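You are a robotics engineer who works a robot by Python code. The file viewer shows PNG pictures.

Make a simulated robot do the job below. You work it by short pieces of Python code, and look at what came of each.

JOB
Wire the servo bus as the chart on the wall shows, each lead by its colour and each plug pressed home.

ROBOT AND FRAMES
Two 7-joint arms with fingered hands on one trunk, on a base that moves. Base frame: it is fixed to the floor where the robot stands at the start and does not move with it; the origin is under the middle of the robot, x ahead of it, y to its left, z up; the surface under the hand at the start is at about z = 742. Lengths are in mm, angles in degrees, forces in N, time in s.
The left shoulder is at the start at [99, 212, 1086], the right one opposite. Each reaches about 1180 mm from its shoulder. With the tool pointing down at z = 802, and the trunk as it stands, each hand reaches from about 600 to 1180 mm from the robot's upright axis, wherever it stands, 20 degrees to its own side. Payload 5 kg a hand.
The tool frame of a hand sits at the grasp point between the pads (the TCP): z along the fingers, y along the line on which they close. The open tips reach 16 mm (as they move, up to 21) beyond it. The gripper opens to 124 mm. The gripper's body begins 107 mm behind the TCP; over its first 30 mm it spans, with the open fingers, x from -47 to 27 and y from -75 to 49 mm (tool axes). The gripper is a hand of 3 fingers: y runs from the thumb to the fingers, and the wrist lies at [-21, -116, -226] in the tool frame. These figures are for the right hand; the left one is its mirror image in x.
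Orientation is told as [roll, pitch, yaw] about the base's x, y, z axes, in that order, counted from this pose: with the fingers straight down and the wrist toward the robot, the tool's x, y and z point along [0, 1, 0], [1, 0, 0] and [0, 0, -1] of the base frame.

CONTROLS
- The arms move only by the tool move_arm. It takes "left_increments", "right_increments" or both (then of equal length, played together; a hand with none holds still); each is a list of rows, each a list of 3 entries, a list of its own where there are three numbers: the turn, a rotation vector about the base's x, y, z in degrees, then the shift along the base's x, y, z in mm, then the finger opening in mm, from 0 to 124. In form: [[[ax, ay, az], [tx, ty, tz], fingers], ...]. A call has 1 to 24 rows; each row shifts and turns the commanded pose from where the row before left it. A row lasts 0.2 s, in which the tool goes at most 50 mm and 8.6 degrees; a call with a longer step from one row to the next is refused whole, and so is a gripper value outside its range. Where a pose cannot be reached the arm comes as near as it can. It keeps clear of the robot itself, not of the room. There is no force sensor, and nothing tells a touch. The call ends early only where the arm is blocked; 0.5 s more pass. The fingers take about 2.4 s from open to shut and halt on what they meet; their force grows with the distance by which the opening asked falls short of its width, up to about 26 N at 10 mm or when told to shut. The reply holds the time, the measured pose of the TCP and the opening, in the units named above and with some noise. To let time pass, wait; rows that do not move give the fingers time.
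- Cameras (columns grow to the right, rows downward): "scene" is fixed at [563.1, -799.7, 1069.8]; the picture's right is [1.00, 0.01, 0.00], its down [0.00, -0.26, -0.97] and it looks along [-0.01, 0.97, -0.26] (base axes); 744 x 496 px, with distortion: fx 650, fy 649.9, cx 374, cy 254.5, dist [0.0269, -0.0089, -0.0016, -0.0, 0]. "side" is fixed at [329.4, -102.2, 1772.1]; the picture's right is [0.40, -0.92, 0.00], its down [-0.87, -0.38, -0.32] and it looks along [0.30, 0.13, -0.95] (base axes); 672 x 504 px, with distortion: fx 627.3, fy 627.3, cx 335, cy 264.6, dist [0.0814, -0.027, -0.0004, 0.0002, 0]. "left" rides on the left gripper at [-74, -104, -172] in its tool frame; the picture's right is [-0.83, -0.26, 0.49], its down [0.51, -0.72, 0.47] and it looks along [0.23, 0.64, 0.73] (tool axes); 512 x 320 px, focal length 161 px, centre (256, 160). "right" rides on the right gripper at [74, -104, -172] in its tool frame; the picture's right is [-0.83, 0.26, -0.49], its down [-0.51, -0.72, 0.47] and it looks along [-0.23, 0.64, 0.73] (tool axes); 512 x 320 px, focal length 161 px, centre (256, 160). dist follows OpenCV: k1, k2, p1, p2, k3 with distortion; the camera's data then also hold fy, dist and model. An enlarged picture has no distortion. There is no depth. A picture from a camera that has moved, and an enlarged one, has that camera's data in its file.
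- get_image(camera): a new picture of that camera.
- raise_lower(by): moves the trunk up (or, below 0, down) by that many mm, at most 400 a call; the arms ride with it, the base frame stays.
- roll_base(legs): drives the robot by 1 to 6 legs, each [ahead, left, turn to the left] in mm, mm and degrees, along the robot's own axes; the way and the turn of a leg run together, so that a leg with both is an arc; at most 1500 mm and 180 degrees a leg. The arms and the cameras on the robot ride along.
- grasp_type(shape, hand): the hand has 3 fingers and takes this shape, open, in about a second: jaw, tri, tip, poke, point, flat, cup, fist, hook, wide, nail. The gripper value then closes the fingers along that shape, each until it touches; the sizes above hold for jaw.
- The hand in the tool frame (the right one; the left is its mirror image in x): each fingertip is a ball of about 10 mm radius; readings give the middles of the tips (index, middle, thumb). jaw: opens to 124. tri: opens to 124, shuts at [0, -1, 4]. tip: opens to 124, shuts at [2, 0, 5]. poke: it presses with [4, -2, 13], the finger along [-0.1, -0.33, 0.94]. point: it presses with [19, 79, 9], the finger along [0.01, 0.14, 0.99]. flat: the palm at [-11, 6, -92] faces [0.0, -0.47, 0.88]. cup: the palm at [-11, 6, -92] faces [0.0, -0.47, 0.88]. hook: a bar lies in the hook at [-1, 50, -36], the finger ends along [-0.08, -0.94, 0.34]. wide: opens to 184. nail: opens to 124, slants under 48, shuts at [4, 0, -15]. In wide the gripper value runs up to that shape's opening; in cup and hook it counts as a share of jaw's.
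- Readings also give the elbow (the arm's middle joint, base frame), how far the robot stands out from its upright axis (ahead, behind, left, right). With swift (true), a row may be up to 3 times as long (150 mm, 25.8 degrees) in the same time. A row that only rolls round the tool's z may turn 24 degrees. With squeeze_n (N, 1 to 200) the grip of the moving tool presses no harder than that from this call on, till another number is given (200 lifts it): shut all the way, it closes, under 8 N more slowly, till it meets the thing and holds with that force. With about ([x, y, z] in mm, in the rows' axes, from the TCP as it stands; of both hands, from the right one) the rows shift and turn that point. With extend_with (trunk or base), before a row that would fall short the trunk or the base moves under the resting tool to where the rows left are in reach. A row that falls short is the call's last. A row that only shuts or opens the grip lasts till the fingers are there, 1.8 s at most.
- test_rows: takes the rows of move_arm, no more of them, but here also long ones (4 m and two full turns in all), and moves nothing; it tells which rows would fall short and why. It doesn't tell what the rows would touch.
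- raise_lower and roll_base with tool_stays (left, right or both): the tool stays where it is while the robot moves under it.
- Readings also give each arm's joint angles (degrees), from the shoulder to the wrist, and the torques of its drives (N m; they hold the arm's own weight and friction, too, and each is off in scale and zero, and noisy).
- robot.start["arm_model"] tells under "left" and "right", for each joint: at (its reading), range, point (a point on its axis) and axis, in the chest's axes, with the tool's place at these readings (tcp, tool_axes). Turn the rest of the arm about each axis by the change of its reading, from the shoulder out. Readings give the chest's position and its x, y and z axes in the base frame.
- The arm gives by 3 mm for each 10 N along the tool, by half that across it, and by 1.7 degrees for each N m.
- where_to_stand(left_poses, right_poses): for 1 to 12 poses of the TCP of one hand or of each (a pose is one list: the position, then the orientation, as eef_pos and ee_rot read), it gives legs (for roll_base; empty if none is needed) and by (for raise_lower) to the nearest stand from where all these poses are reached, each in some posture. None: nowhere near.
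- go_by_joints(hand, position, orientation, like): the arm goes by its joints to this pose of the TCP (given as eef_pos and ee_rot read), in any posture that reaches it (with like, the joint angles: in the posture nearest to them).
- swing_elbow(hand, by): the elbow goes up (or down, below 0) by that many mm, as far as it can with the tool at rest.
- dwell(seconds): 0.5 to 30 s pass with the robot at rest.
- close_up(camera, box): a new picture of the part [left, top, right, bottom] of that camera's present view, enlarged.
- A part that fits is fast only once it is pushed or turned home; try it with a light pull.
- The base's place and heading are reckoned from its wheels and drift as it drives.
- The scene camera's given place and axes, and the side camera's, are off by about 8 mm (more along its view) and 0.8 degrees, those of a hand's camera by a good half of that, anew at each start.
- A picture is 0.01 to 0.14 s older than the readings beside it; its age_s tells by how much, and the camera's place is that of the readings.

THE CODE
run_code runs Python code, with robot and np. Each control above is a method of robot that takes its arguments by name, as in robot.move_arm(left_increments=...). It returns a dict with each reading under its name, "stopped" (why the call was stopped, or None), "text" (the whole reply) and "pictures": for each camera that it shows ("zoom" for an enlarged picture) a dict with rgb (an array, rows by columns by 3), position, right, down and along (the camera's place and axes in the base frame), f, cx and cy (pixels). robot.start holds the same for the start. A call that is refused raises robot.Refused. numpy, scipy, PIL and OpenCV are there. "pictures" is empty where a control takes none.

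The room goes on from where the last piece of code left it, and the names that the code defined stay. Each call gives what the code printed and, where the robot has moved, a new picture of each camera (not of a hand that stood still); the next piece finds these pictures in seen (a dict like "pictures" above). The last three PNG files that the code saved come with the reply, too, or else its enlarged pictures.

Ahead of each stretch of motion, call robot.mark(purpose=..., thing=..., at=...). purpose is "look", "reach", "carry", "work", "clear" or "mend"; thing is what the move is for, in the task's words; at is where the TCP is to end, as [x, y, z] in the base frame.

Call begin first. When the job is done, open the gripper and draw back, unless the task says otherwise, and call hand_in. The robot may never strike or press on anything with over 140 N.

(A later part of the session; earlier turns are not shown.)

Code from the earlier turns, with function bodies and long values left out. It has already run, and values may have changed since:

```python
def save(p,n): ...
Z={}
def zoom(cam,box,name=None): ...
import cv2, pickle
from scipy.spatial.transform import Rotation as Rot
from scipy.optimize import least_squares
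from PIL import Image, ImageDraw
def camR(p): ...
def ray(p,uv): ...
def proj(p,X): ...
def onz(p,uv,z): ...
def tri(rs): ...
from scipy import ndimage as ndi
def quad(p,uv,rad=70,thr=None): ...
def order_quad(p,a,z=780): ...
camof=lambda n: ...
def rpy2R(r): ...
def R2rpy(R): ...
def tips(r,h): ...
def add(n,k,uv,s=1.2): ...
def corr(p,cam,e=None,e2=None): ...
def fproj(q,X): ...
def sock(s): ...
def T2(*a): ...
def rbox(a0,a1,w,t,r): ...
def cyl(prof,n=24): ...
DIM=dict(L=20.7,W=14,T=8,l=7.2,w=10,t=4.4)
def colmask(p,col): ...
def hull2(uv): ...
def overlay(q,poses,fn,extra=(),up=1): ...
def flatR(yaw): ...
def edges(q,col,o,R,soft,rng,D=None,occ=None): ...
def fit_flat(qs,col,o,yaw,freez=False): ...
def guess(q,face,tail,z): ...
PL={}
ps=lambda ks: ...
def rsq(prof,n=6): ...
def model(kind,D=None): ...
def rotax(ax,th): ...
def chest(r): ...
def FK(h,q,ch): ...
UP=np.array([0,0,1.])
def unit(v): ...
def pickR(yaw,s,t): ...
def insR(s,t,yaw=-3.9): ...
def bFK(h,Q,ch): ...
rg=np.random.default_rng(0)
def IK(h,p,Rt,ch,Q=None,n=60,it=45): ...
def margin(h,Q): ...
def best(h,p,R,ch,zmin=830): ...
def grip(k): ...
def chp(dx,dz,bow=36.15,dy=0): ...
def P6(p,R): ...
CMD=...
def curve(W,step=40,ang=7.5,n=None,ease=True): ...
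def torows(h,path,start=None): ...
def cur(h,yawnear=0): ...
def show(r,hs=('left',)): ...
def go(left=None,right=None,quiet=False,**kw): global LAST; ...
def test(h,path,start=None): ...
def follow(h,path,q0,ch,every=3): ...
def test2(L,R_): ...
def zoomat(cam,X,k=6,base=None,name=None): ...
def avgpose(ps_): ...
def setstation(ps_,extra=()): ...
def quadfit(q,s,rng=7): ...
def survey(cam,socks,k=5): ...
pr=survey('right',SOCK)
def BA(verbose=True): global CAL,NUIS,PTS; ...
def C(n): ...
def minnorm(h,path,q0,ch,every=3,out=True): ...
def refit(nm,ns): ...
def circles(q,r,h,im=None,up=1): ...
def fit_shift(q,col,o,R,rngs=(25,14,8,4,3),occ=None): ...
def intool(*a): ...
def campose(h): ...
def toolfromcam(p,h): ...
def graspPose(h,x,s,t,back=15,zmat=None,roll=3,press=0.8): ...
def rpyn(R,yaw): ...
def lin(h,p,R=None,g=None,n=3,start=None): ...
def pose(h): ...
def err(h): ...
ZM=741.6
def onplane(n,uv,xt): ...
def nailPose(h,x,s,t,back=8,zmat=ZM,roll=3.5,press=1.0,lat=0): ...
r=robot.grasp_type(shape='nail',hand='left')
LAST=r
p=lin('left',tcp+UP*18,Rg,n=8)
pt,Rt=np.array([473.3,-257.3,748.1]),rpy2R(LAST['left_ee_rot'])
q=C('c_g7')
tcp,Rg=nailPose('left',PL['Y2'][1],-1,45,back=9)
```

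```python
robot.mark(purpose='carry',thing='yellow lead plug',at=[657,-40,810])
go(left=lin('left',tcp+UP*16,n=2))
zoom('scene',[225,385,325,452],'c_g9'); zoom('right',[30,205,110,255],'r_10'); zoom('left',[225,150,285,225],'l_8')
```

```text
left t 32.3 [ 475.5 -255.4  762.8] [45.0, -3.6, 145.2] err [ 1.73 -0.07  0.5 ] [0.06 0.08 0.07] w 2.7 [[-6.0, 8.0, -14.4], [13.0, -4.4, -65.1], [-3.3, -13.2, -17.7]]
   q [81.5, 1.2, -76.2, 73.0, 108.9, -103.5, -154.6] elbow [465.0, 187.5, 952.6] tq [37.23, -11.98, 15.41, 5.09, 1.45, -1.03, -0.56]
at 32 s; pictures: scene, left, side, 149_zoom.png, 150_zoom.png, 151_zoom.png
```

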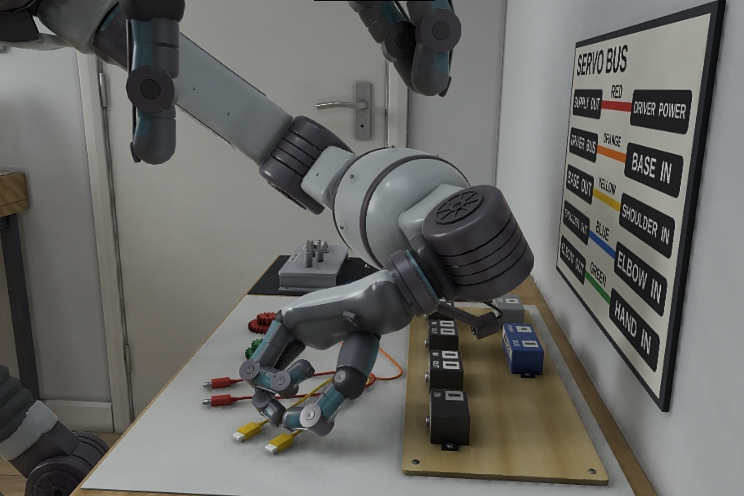

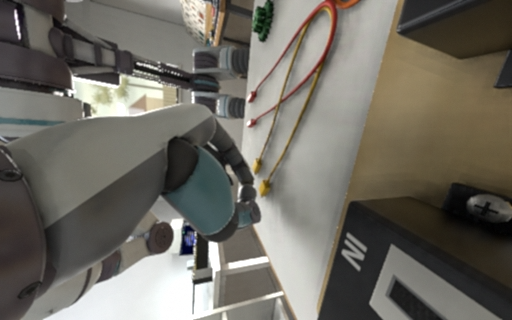

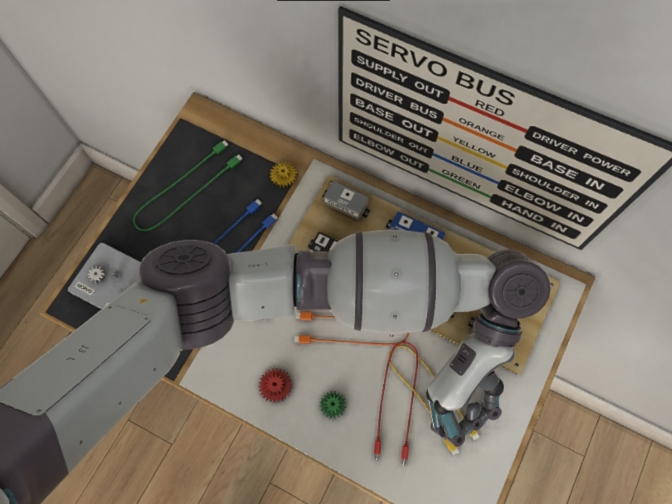

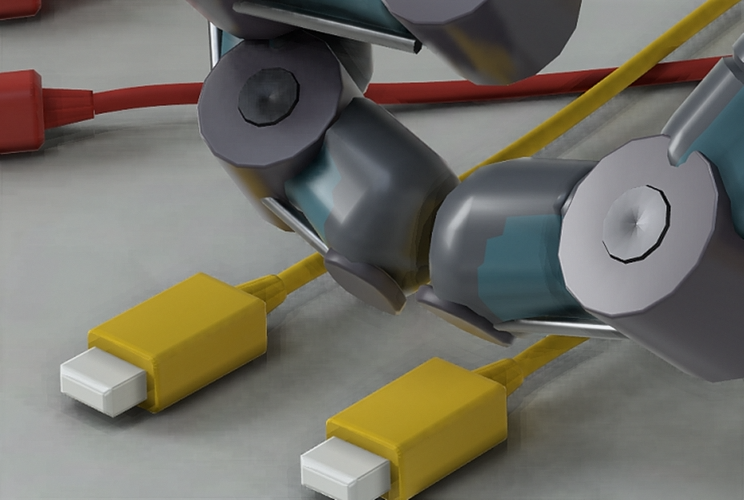

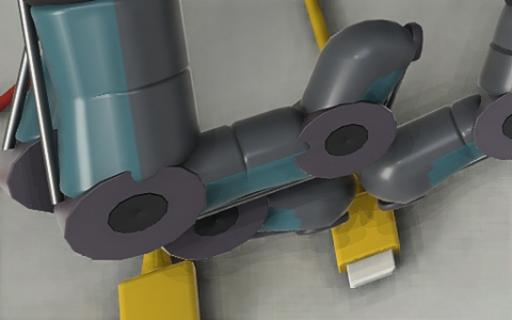

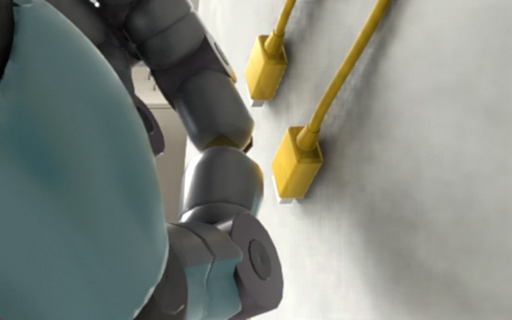

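```python
for n in('r_9','r_10'): Z[n]['stn']=pr[0]['stn']
hw,ht,Lb=DIM['W']/2,DIM['T']/2,DIM['L']
def fit6(obs,o,R,prior=(5,10)):
    """obs: (camera, plug point, pixel)"""
    def f(x):
        Rr=Rot.from_rotvec(np.radians(x[3:])).as_matrix()@R
        return np.r_[np.concatenate([fproj(q,o+x[:3]+Rr@np.array(P,float))[0]-uv for q,P,uv in obs]),x[:3]/prior[0],x[3:]/prior[1]]
    s=least_squares(f,np.zeros(6),loss='soft_l1',f_scale=1.5); x=s.x
    return o+x[:3],Rot.from_rotvec(np.radians(x[3:])).as_matrix()@R,s.fun[:-6]
q=C('c_g8'); x=PL['Y2'][1]
o,R,res=fit6([(q,(0,-4.6,2.1),(333,361)),(q,(0,4.6,2.1),(391,387)),(q,(0,4.6,-2.1),(392,417)),(q,(5.3,4.6,-2.1),(360,435)),(q,(5.3,-4.6,2.1),(305,381)),(q,(0,6.0,-3.7),(401,430)),(q,(-.3,-6,3.7),(332,347)),(C('r_9'),(5.8,-4.2,0),(322,253)),(C('r_9'),(5.8,4.2,0),(365,241)),(C('r_9'),(-27.3,0,0),(331,144))],x[:3],flatR(x[3]))
print(o,Rot.from_matrix(R).as_euler('xyz',degrees=True),res)
pt,Rt=np.array([474.0,-256.3,747.6]),rpy2R([44.7,-3.8,145.1])
for nm,v in(('thumb nail',intool('c_g8',(436,350),'r_9',(367,189))),('thumb ball',intool('c_g8',(532,296),'r_9',(385,156))),('index ball',intool('c_g8',(377,232),'r_9',(278,190))),('thumb kn',intool('c_g8',(653,273),'r_9',(502,108))),('mid kn2',intool('c_g8',(440,-3),'r_9',(334,109)))):
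    print(nm,v,'in plug',((v[2]-o)@R).round(1))
pt,Rt=np.array([474.3,-255.3,762.6]),rpy2R([45,-3.6,145.2])
zoom('scene',[235,345,365,460],'c_k');zoom('side',[415,345,525,465],'s_k');zoom('right',[0,150,150,260],'r_k');Z['r_k']['stn']=pr[0]['stn']
```

```text
[ 474.63 -259.96  745.9 ] [   1.2     0.7  -127.39] [ 4.35  1.62 -1.51 -1.02 -0.81 -0.48 -0.13  0.3   0.9  -0.11 -1.16  1.78 -1.41 -0.48  2.76 -2.1  -0.43 -4.08 -0.68 -2.36]
thumb nail (array([-0.3, -8.7, -5.2]), array([0.2, 0.2]), array([ 483.5, -258.2,  750.5])) in plug [-6.8  6.1  4.4]
thumb ball (array([ -2.6, -14.5, -14.7]), array([1.8, 1.8]), array([ 493.3, -254.9,  755.2])) in plug [-15.5  11.9   8.9]
index ball (array([ -1. ,   8.9, -14.3]), array([0.6, 0.6]), array([ 473.4, -242.7,  757.6])) in plug [-13.1 -11.2  11.8]
thumb kn (array([ 12.3, -39.3, -23.1]), array([0.2, 0.2]), array([ 511.8, -273.5,  770. ])) in plug [-12.1  38.2  23.2]
mid kn2 (array([ 23.4,  -0.8, -41.8]), array([1., 1.]), array([ 484.5, -248. ,  793.6])) in plug [-16.1   1.6  47.5]
at 32 s; pictures: 153_zoom.png, 154_zoom.png, 155_zoom.png
```

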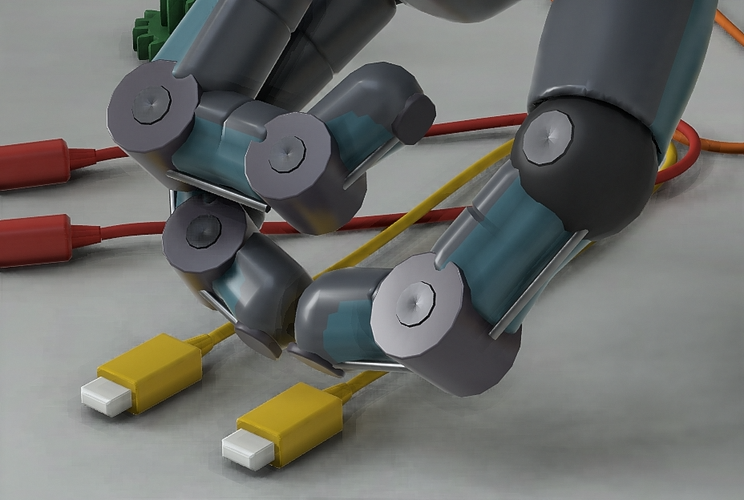

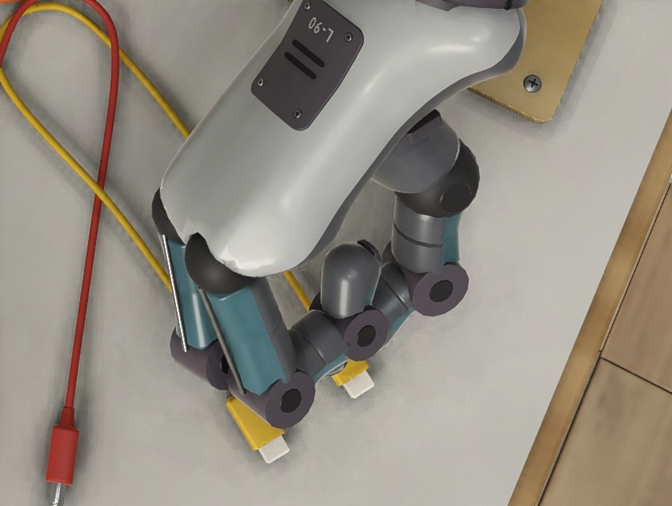

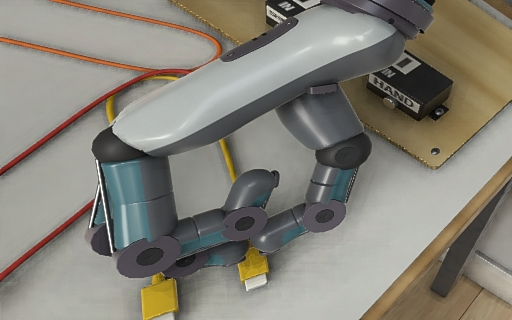

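```python
zoom('scene',[222,412,298,462],'c_y3')
for nm,d in(('Y1',[3.5,-1,0]),('Y2',[2.5,-2,0])):
    col,x=PL[nm]; x,m,sd,n=fit_flat([C('c_y3')],col,x[:3]+d,x[3],False); PL[nm]=(col,x); print(nm,x,round(m,2),round(sd,2),n)
overlay(C('c_y3'),ps(['Y1','Y2']),'a.png')
def nailPose(h,x,s,t,back=14.5,zmat=ZM,roll=3.8,press=0.8,lat=0):
    a=flatR(x[3])[:,0]; R=pickR(x[3],s,t); R=Rot.from_rotvec(np.radians(roll*s)*a).as_matrix()@R
    m=1 if h=='left' else -1; st_,ct_=np.sin(np.radians(t)),np.cos(np.radians(t))
    idx=np.array([-4.6*m,19,-3.6]); th=np.array([-3.1*m,-19,-5.2]); kn=np.array([-1.8*m,-44,-22.4]); mid=np.array([-4.1*m,-1.5+lat,-4.0])
    tcp=x[:3]-a*back-R@mid
    lows=[(R@idx)[2]-5.75*abs(st_),(R@th)[2]-5.75*abs(st_),(R@kn)[2]-13*abs(st_)-11.5*ct_]
    tcp[2]=zmat-min(lows)-press
    return tcp,R
tcp,Rg=nailPose('left',PL['Y2'][1],-1,30); print(tcp,R2rpy(Rg))
p=lin('left',tcp+UP*12,Rg,21,n=4); p=[(a,b,21) for a,b,c in p]; p+=lin('left',tcp,Rg,21,n=3,start=p[-1])
print(test('left',p)); minnorm('left',p,LAST['left_joint angles'],chest(LAST))
```

```text
Y1 [ 439.95 -238.96  745.66 -126.04] 0.44 0.42 140
Y2 [ 473.98 -259.51  745.53 -125.73] 0.39 0.58 144
[ 477.91 -251.32  741.99] [ 30.    -3.8  144.27]
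every row is in reach
left fingertips at the last pose, as now bent (base frame): [[480.0, -238.0, 752.0], [495.0, -242.0, 798.0], [495.0, -250.0, 755.0]]
0 [ 475. -254.  760.] [  83.    1.  -78.   73.  107. -104. -152.] elb [468. 181. 960.] wr [ 654. -220.  937.]
3 [ 478. -251.  754.] [  86.   -2.  -82.   74.  104. -105. -146.] elb [479. 163. 980.] wr [ 638. -250.  952.]
6 [ 478. -251.  742.] [  85.   -2.  -82.   73.  103. -105. -147.] elb [477. 161. 976.] wr [ 638. -250.  940.]
at 32 s; pictures: scene, side, a.png
```

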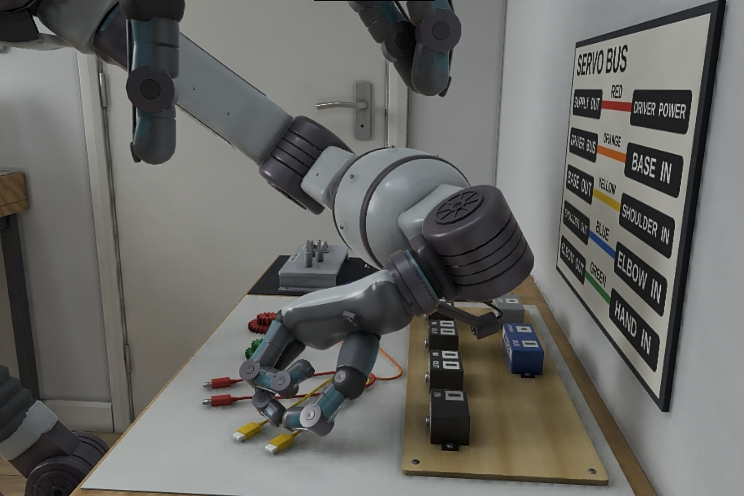

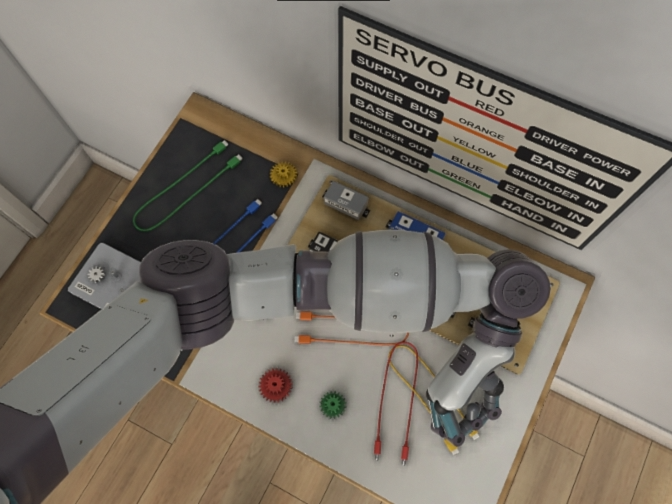

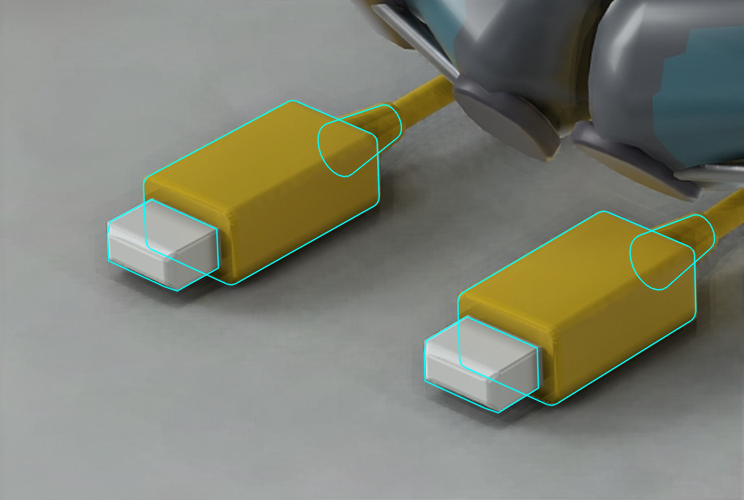

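```python
robot.mark(purpose='mend',thing='yellow lead plug',at=tcp.round(0).tolist())
go(left=p)
zoom('scene',[225,395,325,462],'c_g10')
go(left=[(tcp,Rg,0)],squeeze_n=5)
zoom('scene',[225,395,325,462],'c_g11'); zoom('left',[225,150,285,225],'l_9')
```

```text
left t 34.3 [ 478.7 -251.7  742.8] [29.9, -3.8, 144.4] err [ 0.79 -0.38  0.81] [ 0.08 -0.06  0.12] w 19.4 [[-5.2, 20.4, -14.1], [13.0, -4.2, -56.1], [-2.1, -21.5, -16.3]]
   q [87.3, -1.5, -85.0, 72.6, 106.0, -102.5, -147.4] elbow [489.9, 162.4, 990.2] tq [37.42, -10.62, 15.44, 4.08, 1.02, -1.07, -0.47]
left t 35.2 [ 478.9 -251.5  743.6] [30.0, -3.9, 144.4] err [ 0.99 -0.18  1.61] [0.06 0.08 0.13] w 6.3 [[-6.4, 13.5, -14.0], [13.0, -4.2, -56.1], [-2.9, -14.9, -16.2]]
   q [87.3, -1.5, -85.0, 72.7, 106.0, -102.5, -147.3] elbow [485.3, 165.2, 987.3] tq [37.43, -10.39, 15.66, 3.13, 0.74, -0.9, -0.56]
at 35 s; pictures: scene, left, side, 160_zoom.png, 162_zoom.png, 163_zoom.png
```

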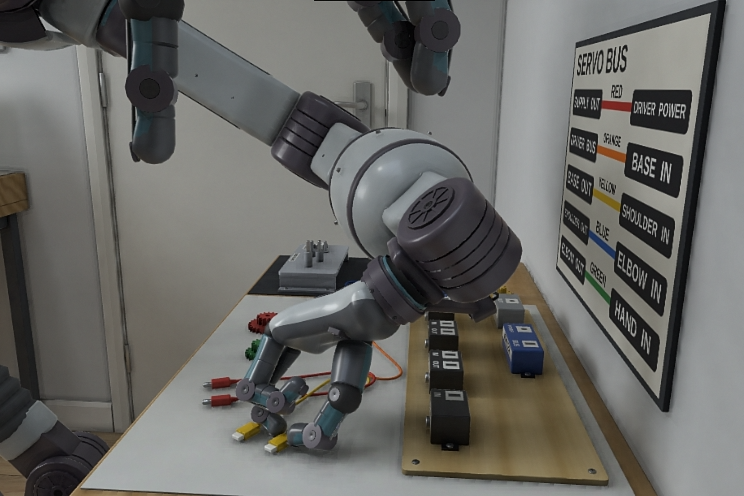

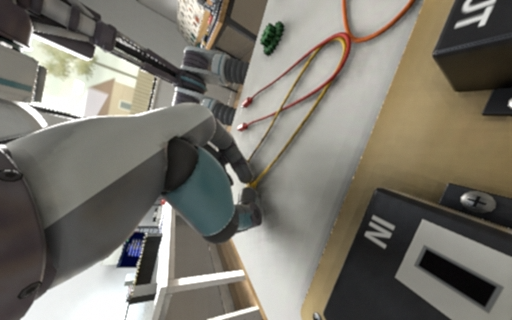

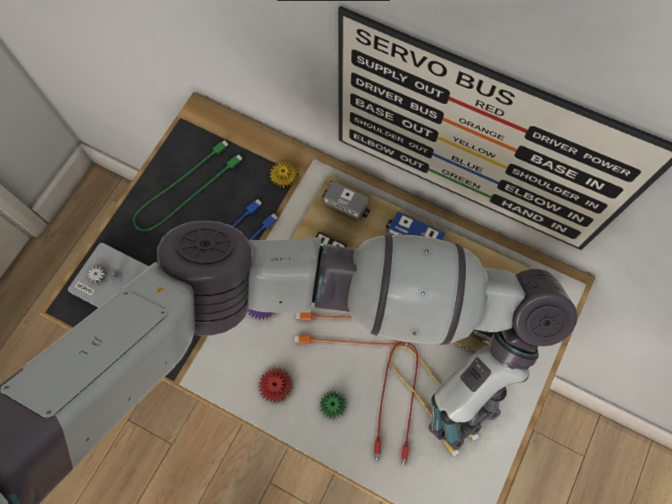

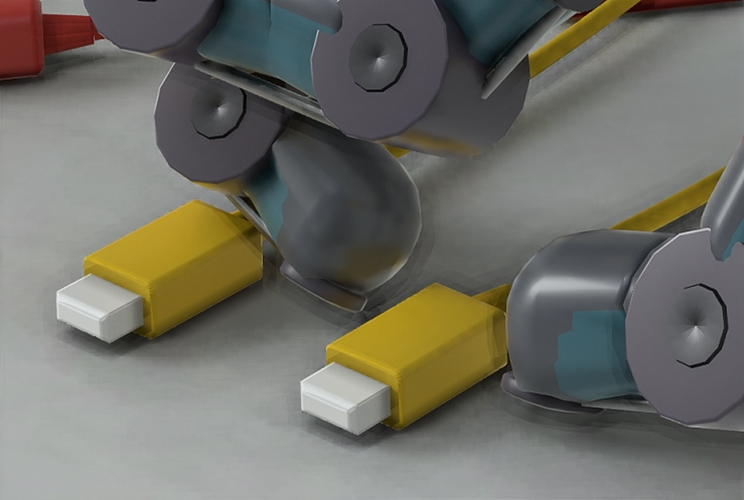

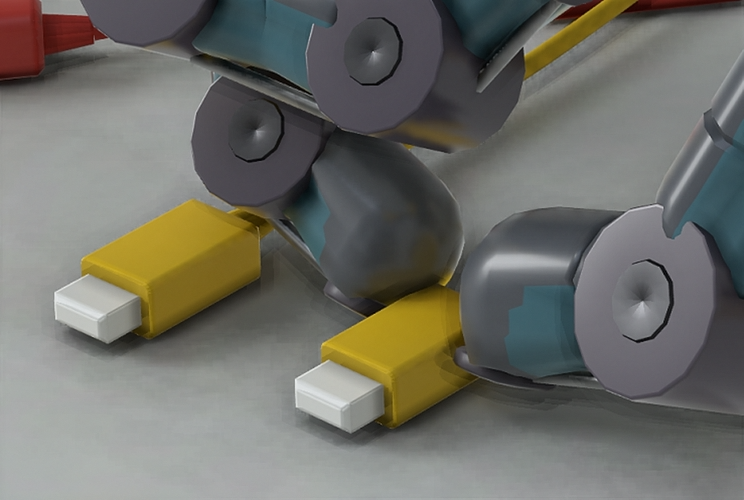

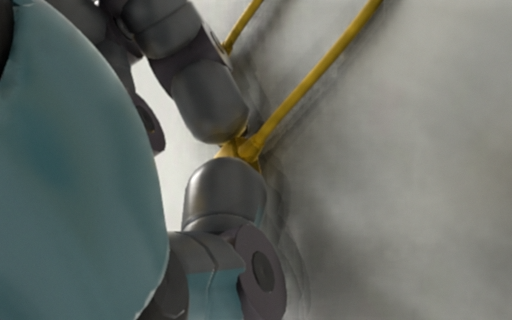

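```python
robot.mark(purpose='carry',thing='yellow lead plug',at=[657,-40,810])
go(left=[(tcp+UP*8*k,Rg,0) for k in(1,2,3)])
zoom('scene',[225,375,325,442],'c_g12'); zoom('left',[225,150,285,225],'l_10'); zoom('right',[30,195,110,245],'r_11')
```

```text
left t 36.2 [ 478.7 -252.   765.4] [30.0, -3.8, 144.4] err [ 0.79 -0.68 -0.59] [-0.    0.    0.13] w 5.0 [[-6.1, 12.2, -13.4], [12.8, -3.8, -64.6], [-2.0, -15.3, -17.6]]
   q [88.5, -1.2, -84.4, 74.2, 107.4, -102.9, -145.6] elbow [493.9, 165.7, 1003.1] tq [37.88, -11.13, 16.81, 3.5, 1.26, -1.22, -0.56]
at 36 s; pictures: scene, left, side, 166_zoom.png, 167_zoom.png, 168_zoom.png
```

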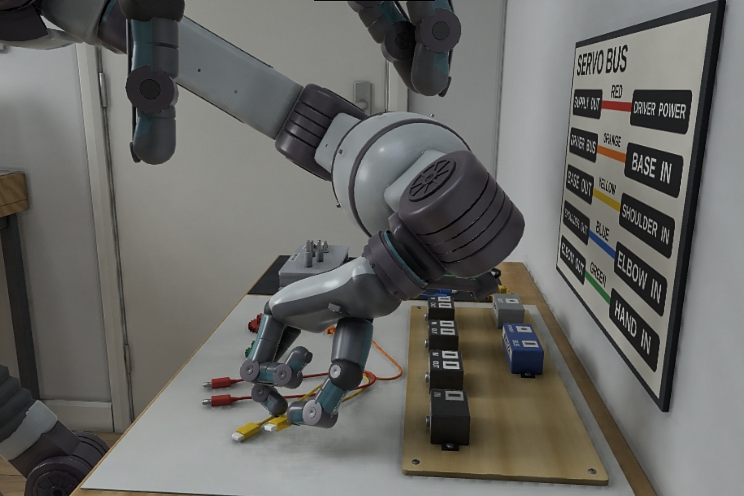

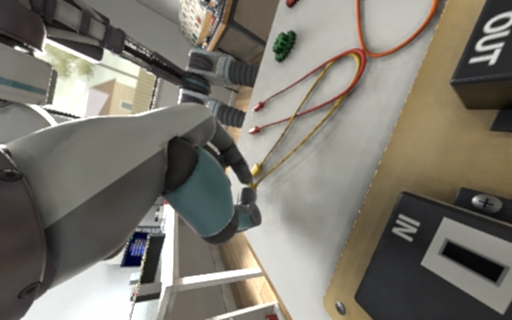

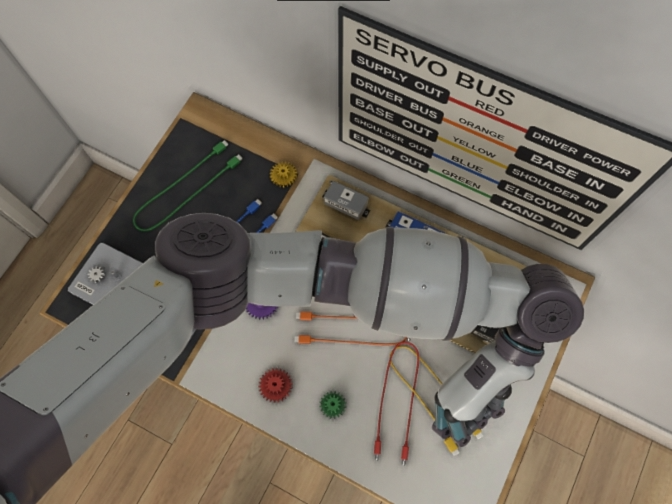

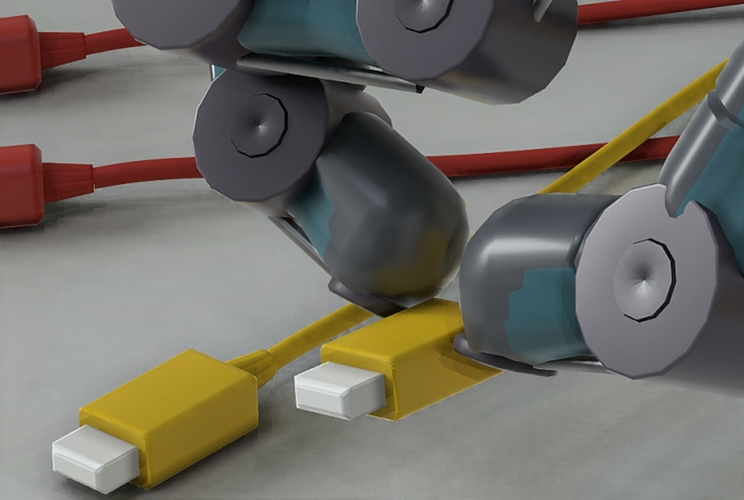

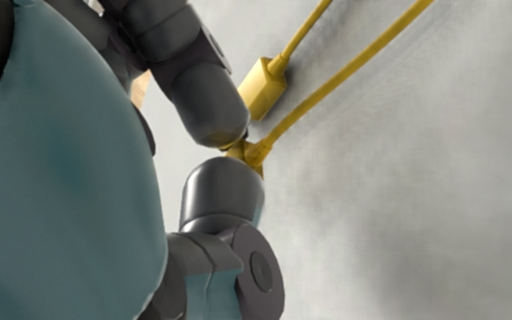

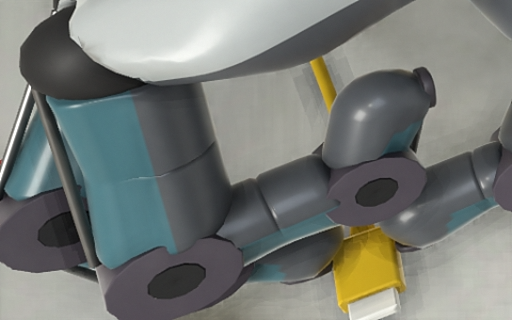

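```python
def whitemask(p):
    hsv=cv2.cvtColor(p['rgb'],cv2.COLOR_RGB2HSV); return (hsv[...,1]<45)&(hsv[...,2]>150)
def fitsil(qs,col,o,R,pts=(),rngs=(12,8,5,3,3),prior=(5,10),bias=0.35,verbose=True):
    """6-DoF fit of the body's outline; edges that lie inside the outline (hidden by fingers) count little"""
    softs=[ndi.gaussian_filter(colmask(q,col).astype(float),.8) for q in qs]; M=model(col)[0]; x=np.zeros(6); c0=o-R[:,0]*10
    def PR(x):
        Rr=Rot.from_rotvec(np.radians(x[3:])).as_matrix()@R; return c0+x[:3]+Rr[:,0]*10,Rr
    for rng in rngs:
        oo,Rr=PR(x); E=[edges(q,col,oo,Rr,s,rng) for q,s in zip(qs,softs)]
        E=[[np.array(v) for v in zip(*e)] if e else None for e in E]
        def f(x):
            oo,Rr=PR(x); r=[]
            for q,e in zip(qs,E):
                if e is None: continue
                i,j,s,n,P=e; uv=fproj(q,oo+M@Rr.T); r.append(((n*(uv[i]+(uv[j]-uv[i])*s[:,None]-P)).sum(1)-bias)*0.6)
            r+=[(fproj(q,oo+Rr@np.array(P,float))[0]-uv)*1.0 for q,P,uv in pts]
            return np.r_[np.concatenate(r),x[:3]/prior[0],x[3:]/prior[1]]
        s=least_squares(f,x,loss='cauchy',f_scale=max(0.6,rng/5)); x=s.x
    if verbose:
        cov=np.linalg.inv(s.jac.T@s.jac); print('n',[0 if e is None else len(e[0]) for e in E],'med',np.median(abs(s.fun[:-6])).round(2),'sd',np.sqrt(np.diag(cov)))
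    return PR(x)
def inhand(o,R,h):
    p,Rt,_=CMD[h]; oh=(o-p)@Rt; Rh=Rt.T@R; a=Rh[:,0]
    print('in hand: face',oh,'axis',a,'w',Rh[:,1],'t_eff',np.degrees(np.arctan2(a[2],a[0]*(1 if h=='left' else -1))).round(1)); return oh,Rh
Z['r_11']['stn']=pr[0]['stn']
q=C('c_g12'); x=PL['Y2'][1]
P=[(q,(0,-4.6,2.1),(331,361)),(q,(0,4.6,2.1),(385,375)),(q,(0,4.6,-2.1),(386,405)),(q,(5.3,4.6,-2.1),(350,421)),(q,(5.3,-4.6,2.1),(297,373)),(q,(-.2,6.0,-3.8),(396,419)),(q,(-.3,-6,3.7),(323,345)),(C('l_10'),(-27.3,0,0),(266,144))]
o,R,res=fit6(P,x[:3]+[0,0,26],flatR(x[3]),(10,30)); print(o,Rot.from_matrix(R).as_euler('xyz',degrees=True),res)
o,R=fitsil([q,C('r_11')],'yellow',o,R,P,(5,3,3)); print(o,Rot.from_matrix(R).as_euler('xyz',degrees=True))
oh,Rh=inhand(o,R,'left')
print('nails in plug',(CMD['left'][0]+np.array([[-6.1,5,-3.1],[-2,-7.6,-6]])@CMD['left'][1].T-o)@R)
overlay(q,[('yellow',o,R)],'a.png');overlay(C('r_11'),[('yellow',o,R)],'b.png',up=2);overlay(C('l_10'),[('yellow',o,R)],'c.png',up=2)
```

```text
[ 474.6  -260.93  767.7 ] [   9.29   -4.98 -128.04] [-0.3  -0.63 -2.49 -2.37 -0.89  1.16  3.03 -1.09  1.53  0.68 -0.67  2.15  0.71  0.13 -0.4  -0.22]
n [91, 37] med 0.21 sd [0.07 0.17 0.09 0.34 0.47 0.6 ]
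[ 474.33 -260.69  767.59] [   9.21   -5.55 -125.73]
in hand: face [ 9.28 -2.46  3.31] axis [0.91 0.01 0.41] w [ 0.1  -0.97 -0.2 ] t_eff 24.5
nails in plug [[-16.61  -7.49   1.18]
 [-14.16   5.78   2.57]]
at 36 s; pictures: a.png, b.png, c.png
```

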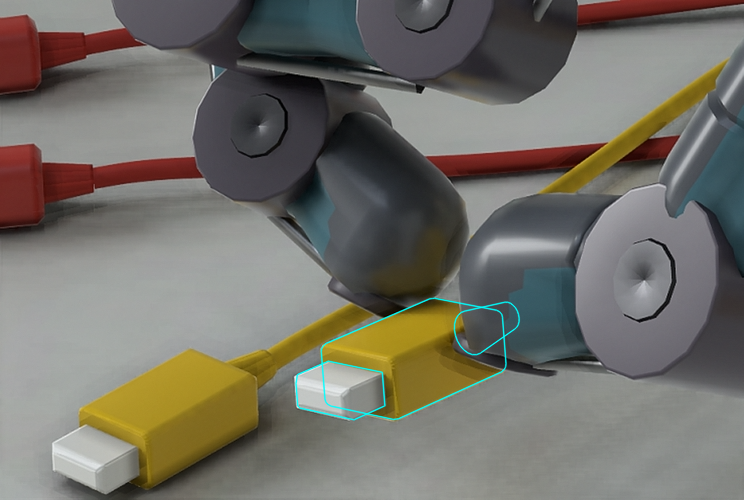

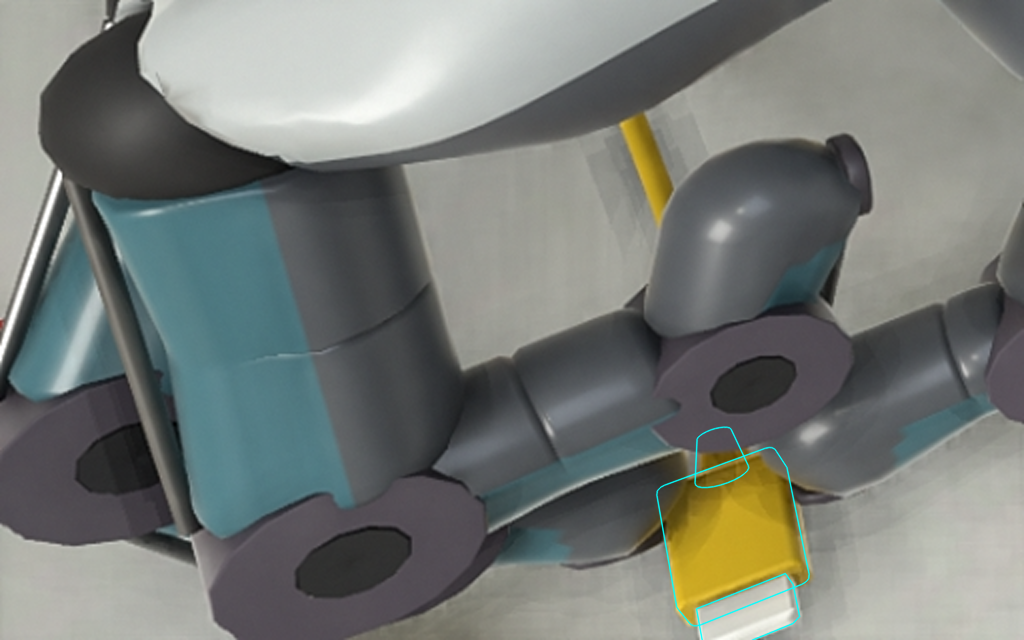

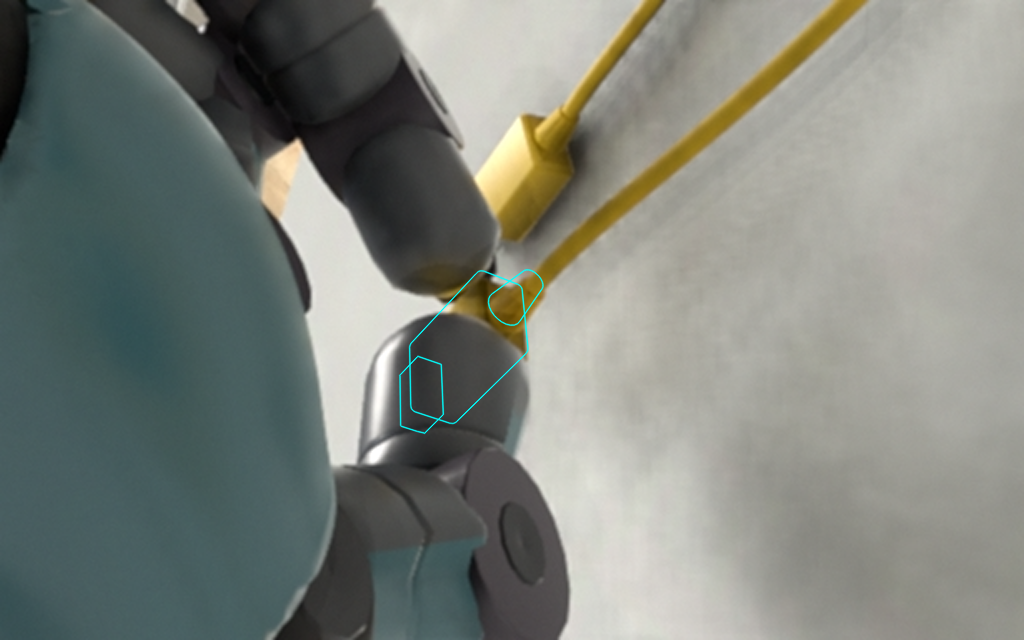

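```python
BY=-3.88
def plugUp(s):
    """upright plug's axes for a hand that leans left (s=-1) or right (s=+1)"""
    a=-UP; w=s*flatR(BY)[:,0]; return np.array([a,w,np.cross(a,w)]).T
def toolFor(face,Rp,oh,Rh):
    Rt=Rp@Rh.T; return face-Rt@oh,Rt
hov,Rhov=toolFor(sock('SI')+UP*20,plugUp(-1),oh,Rh); print(hov,R2rpy(Rhov))
e=rpyn(Rhov,360)
W=[cur('left',145),[503,-228,812,20,-3,195,0],[555,-190,832,-5,0,275,0],[620,-140,832,-45,e[1]/2,340,0],[*hov,*e,0]]
pathC=curve(W,step=22,ang=7.8); print(len(pathC))
minnorm('left',pathC,LAST['left_joint angles'],chest(LAST),4); t=test('left',pathC); print(t)
if 'fall short' not in t:
    robot.mark(purpose='carry',thing='yellow lead plug',at=hov.round(0).tolist())
    go(left=pathC[:24])
    zoomat('scene',CMD['left'][0],5,name='c_m1'); zoom('left',[225,150,285,225],'l_11'); zoomat('side',CMD['left'][0],4,name='s_m1')
```

```text
[ 653.98 -115.48  807.51] [-65.54   0.37   9.11]
33
0 [ 480. -249.  771.] [  88.    1.  -84.   77.  108. -100. -141.] elb [493. 180. 998.] wr [ 638. -238.  970.]
4 [ 495. -235.  802.] [  87.   10.  -80.   90.  105.  -84. -112.] elb [491. 256. 996.] wr [ 623. -166. 1011.]
8 [ 511. -221.  818.] [ 88.  16. -79.  99.  96. -70. -80.] elb [ 487.  306. 1004.] wr [ 599. -122. 1035.]
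12 [ 530. -208.  827.] [ 89.  19. -80. 104.  84. -63. -45.] elb [ 486.  332. 1016.] wr [ 582. -100. 1051.]
16 [ 550. -194.  832.] [ 89.  21. -78. 106.  73. -61. -12.] elb [ 480.  350. 1015.] wr [ 584.  -78. 1056.]
20 [ 574. -175.  832.] [ 84.  25. -74. 107.  67. -60.  16.] elb [454. 381. 992.] wr [ 597.  -35. 1043.]
24 [ 601. -155.  832.] [ 76.  30. -66. 109.  61. -53.  40.] elb [404. 422. 952.] wr [ 596.   27. 1010.]
28 [ 628. -134.  830.] [ 60.  32. -56. 113.  42. -43.  67.] elb [319. 441. 888.] wr [556.  73. 958.]
32 [ 654. -115.  808.] [ 40.  24. -41. 113.  18. -35.  85.] elb [199. 387. 803.] wr [506.  78. 882.]
every row is in reach
left fingertips at the last pose, as now bent (base frame): [[665.0, -104.0, 819.0], [641.0, -53.0, 823.0], [638.0, -104.0, 817.0]]
left t 41.4 [ 593.9 -160.   832.9] [-28.8, 0.2, -44.3] err [0.18 0.06 0.9 ] [-0.18  0.29 -0.08] w 5.5 [[-6.1, 12.2, -13.4], [12.8, -3.8, -64.6], [-3.9, -15.4, -17.3]]
   q [78.2, 28.4, -67.9, 107.7, 63.7, -55.4, 33.4] elbow [417.8, 412.9, 957.5] tq [34.5, -1.72, 17.57, 5.69, 0.23, 1.08, -0.59]
at 42 s; pictures: scene, left, side, 173_zoom.png, 174_zoom.png, 176_zoom.png
```

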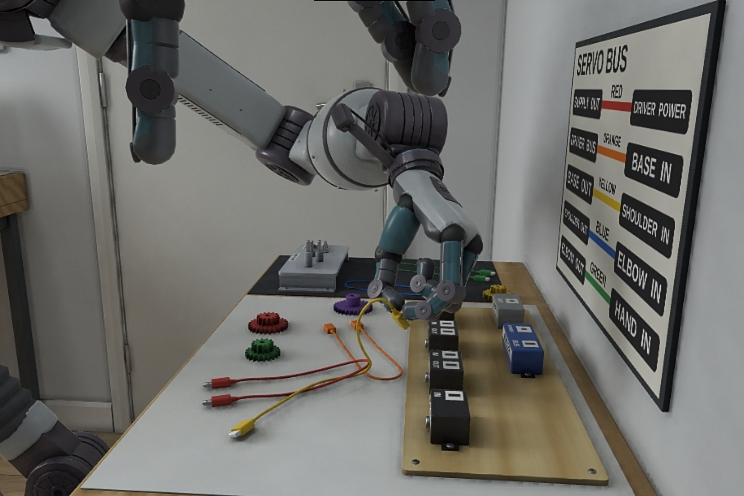

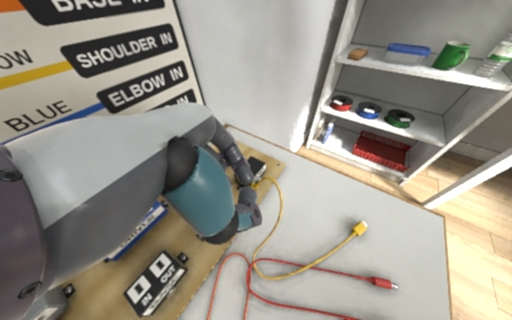

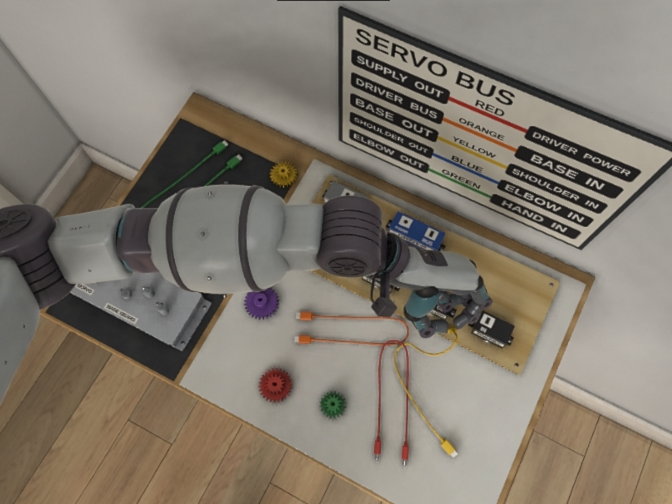

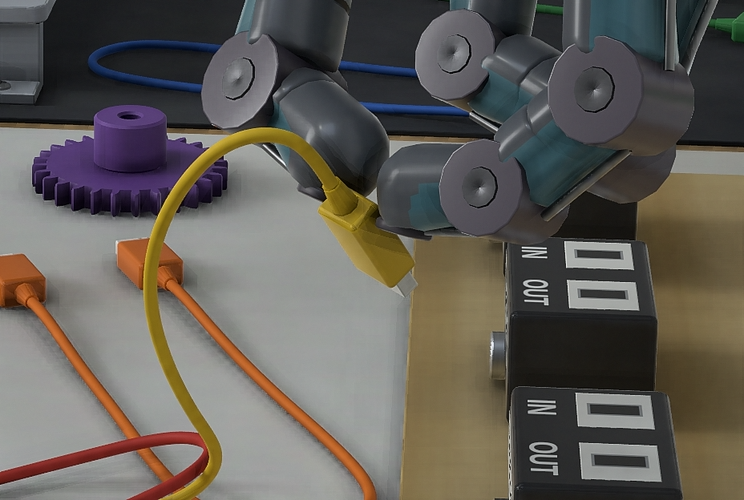

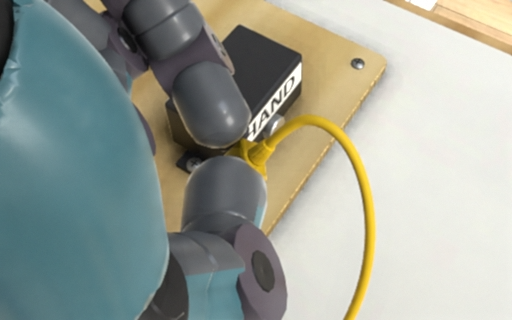

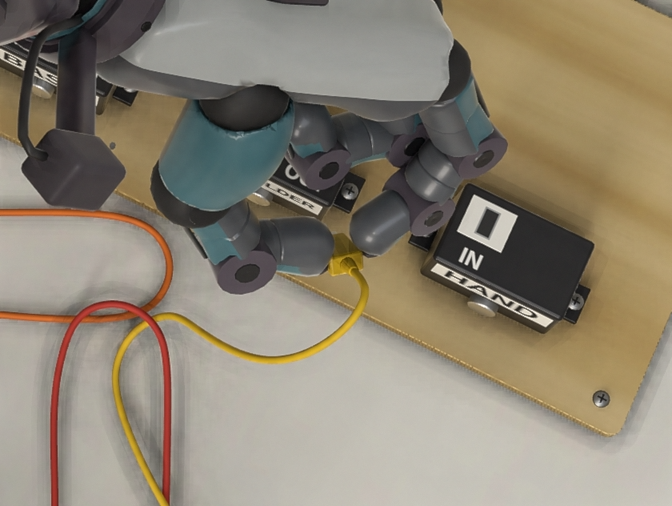

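```python
def swing(h,q,p,R,ch,dz):
    q=np.array(q,float); Q,P=IK(h,p,R,ch,Q=q,it=15); q=Q[0]; z0=P[0,3,2]
    for k in range(400):
        x,Rr,Pj,A=FK(h,q,ch); J=np.r_[np.cross(A,x-Pj).T/300,A.T]; n=np.linalg.svd(J)[2][-1]
        dzv=sum(np.cross(A[i],Pj[3]-Pj[i])[2]*n[i] for i in range(3))
        if abs(dzv)<5 or (Pj[3,2]-z0-dz)*np.sign(dz)>=0: break
        Q,P=IK(h,p,R,ch,Q=q+n*np.sign(dzv)*np.sign(dz)*1.0,it=4)
        if len(Q)==0: break
        q=Q[0]
    return q
def armclear(h,q,ch):
    """least height of forearm and elbow over what stands on the table, and their gap to the wall"""
    P=FK(h,q,ch)[2]; pts_=np.r_[np.linspace(P[2],P[3],6),np.linspace(P[3],P[5],14)]; r=np.r_[np.full(6,55),np.full(11,60),np.full(3,48)]
    top=np.where(pts_[:,0]<335-r,-1e3,765.)
    top=np.where((pts_[:,0]>300)&(pts_[:,0]<540)&(pts_[:,1]>150)&(pts_[:,1]<480),800,top)
    top=np.where((pts_[:,0]>590)&(pts_[:,1]>-270)&(pts_[:,1]<150),810,top)
    return round((pts_[:,2]-r-top).min()),round((824+0.068*pts_[:,1]-pts_[:,0]-r).min())
def sim(h,path,q0=None,dz=0,every=4,start=None):
    ch=chest(LAST); q=np.array(LAST[h+'_joint angles'] if q0 is None else q0,float)
    if dz: s0=start or CMD[h]; q=swing(h,q,s0[0],s0[1],ch,dz); print('swung',q.round(0),FK(h,q,ch)[2][3].round(0))
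    worst=[999,999,999]
    for i,(p,R,g) in enumerate(path):
        Q,P=IK(h,p,R,ch,Q=q,it=25)
        if len(Q)==0: print(i,'no IK'); return None
        q=Q[0]; c=armclear(h,q,ch); worst=np.minimum(worst,[*c,margin(h,Q)[0]])
        if i%every==0 or i==len(path)-1: print(i,p.round(0),q.round(0),'elb',P[0,3].round(0),'wr',P[0,5].round(0),c)
    print('worst (table, wall, joint)',worst.round(0)); return q
for dz in(100,160): sim('left',pathC[24:],dz=dz)
q=C('c_m1'); p_,R_,_=CMD['left']; o,R=fitsil([q,C('s_m1')],'yellow',p_+R_@oh,R_@Rh); inhand(o,R,'left')
overlay(q,[('yellow',o,R)],'a.png')
```

```text
swung [ 95.  32. -88. 108.  68. -41.  42.] [ 466.  431. 1064.]
0 [ 601. -155.  832.] [ 92.  33. -87. 109.  64. -39.  50.] elb [ 453.  444. 1050.] wr [ 596.   27. 1010.] (152, 182)
4 [ 628. -134.  830.] [ 74.  38. -73. 113.  38. -35.  83.] elb [371. 476. 961.] wr [556.  73. 958.] (99, 225)
8 [ 654. -115.  808.] [ 49.  31. -53. 113.   8. -32. 104.] elb [247. 435. 842.] wr [506.  78. 882.] (-8, 275)
worst (table, wall, joint) [ -8. 182.  31.]
swung [ 104.   31. -100.  108.   69.  -33.   48.] [ 489.  427. 1124.]
0 [ 601. -155.  832.] [102.  33. -98. 109.  64. -31.  56.] elb [ 476.  442. 1107.] wr [ 596.   27. 1010.] (152, 182)
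4 [ 628. -134.  830.] [ 80.  39. -80. 113.  35. -32.  91.] elb [391. 483. 993.] wr [556.  73. 958.] (106, 225)
8 [ 654. -115.  808.] [ 53.  33. -58. 113.   4. -32. 112.] elb [267. 450. 861.] wr [506.  78. 882.] (5, 275)
worst (table, wall, joint) [  5. 182.  31.]
n [35, 18] med 0.36 sd [0.5  0.42 0.78 2.85 1.18 2.67]
in hand: face [ 5.57 -0.89 -0.79] axis [0.94 0.03 0.35] w [ 0.17 -0.92 -0.36] t_eff 20.7
at 42 s; pictures: a.png
```

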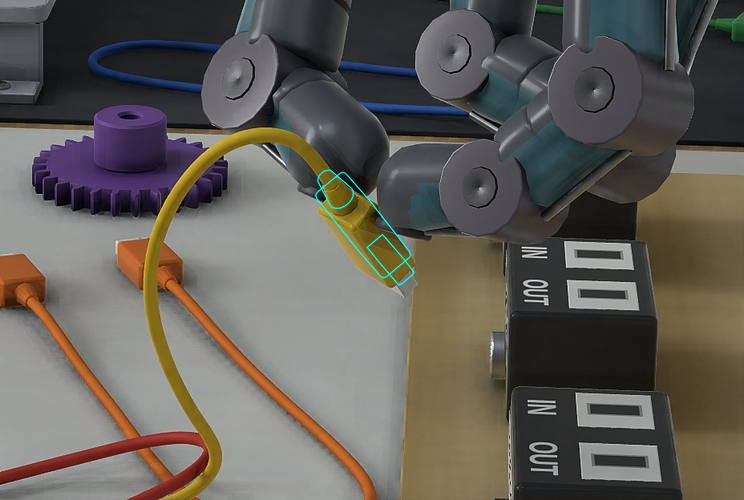

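```python
def posture(h,p,R,zel,q0=None):
    ch=chest(LAST); q0=np.array(LAST[h+'_joint angles'] if q0 is None else q0,float)
    Q,P=IK(h,p,R,ch,Q=q0+rg.normal(0,25,(150,7)),it=40)
    c=abs(P[:,3,2]-zel)/10+np.abs(Q-q0).max(1)/30+np.clip(20-margin(h,Q),0,None)/3; return Q[c.argmin()]
def jsim(h,q1,q0=None,n=10,pt=None):
    ch=chest(LAST); q0=np.array(LAST[h+'_joint angles'] if q0 is None else q0,float); print('from',q0.round(0),'to',q1.round(0))
    for f in np.linspace(0,1,n+1):
        q=q0+(q1-q0)*f; x,R,P,A=FK(h,q,ch); print(round(f,2),x.round(0),R2rpy(R).round(0),'' if pt is None else (x+R@pt).round(0),'elb',P[3].round(0),armclear(h,q,ch))
q1=posture('left',hov+UP*4,Rhov,1010); jsim('left',q1,pt=oh+Rh[:,0]*6.3)
overlay(C('c_m1'),[('yellow',p_+R_@oh,R_@Rh)],'a.png');overlay(C('s_m1'),[('yellow',p_+R_@oh,R_@Rh)],'b.png',up=2)
```

```text
from [ 78.  28. -68. 108.  64. -55.  33.] to [  91.   39. -104.  113.  156.   39.  -10.]
0.0 [ 594. -161.  833.] [-29.   0. -44.] [ 600. -152.  821.] elb [418. 410. 962.] (102, 176)
0.1 [ 564. -186.  848.] [-37.  -4. -48.] [ 569. -179.  834.] elb [420. 417. 970.] (110, 185)
0.2 [ 540. -204.  867.] [-44.  -8. -49.] [ 545. -200.  852.] elb [422. 424. 977.] (117, 194)
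0.3 [ 528. -217.  886.] [-52. -12. -47.] [ 531. -214.  870.] elb [423. 431. 985.] (123, 204)
0.4 [ 526. -224.  902.] [-59. -14. -42.] [ 529. -223.  886.] elb [424. 439. 994.] (117, 213)
0.5 [ 535. -225.  913.] [-66. -15. -36.] [ 537. -226.  897.] elb [ 424.  446. 1002.] (108, 223)
0.6 [ 554. -220.  915.] [-71. -14. -28.] [ 555. -221.  899.] elb [ 424.  454. 1010.] (101, 233)
0.7 [ 579. -208.  906.] [-74. -11. -19.] [ 579. -209.  890.] elb [ 424.  461. 1018.] (94, 243)
0.8 [ 607. -187.  885.] [-74.  -7. -10.] [ 606. -188.  869.] elb [ 423.  469. 1026.] (87, 254)
0.9 [ 633. -156.  853.] [-71.  -3.  -0.] [ 632. -157.  837.] elb [ 422.  476. 1034.] (70, 264)
1.0 [ 654. -115.  812.] [-66.   0.   9.] [ 651. -115.  795.] elb [ 421.  484. 1042.] (62, 275)
at 42 s; pictures: a.png, b.png
```

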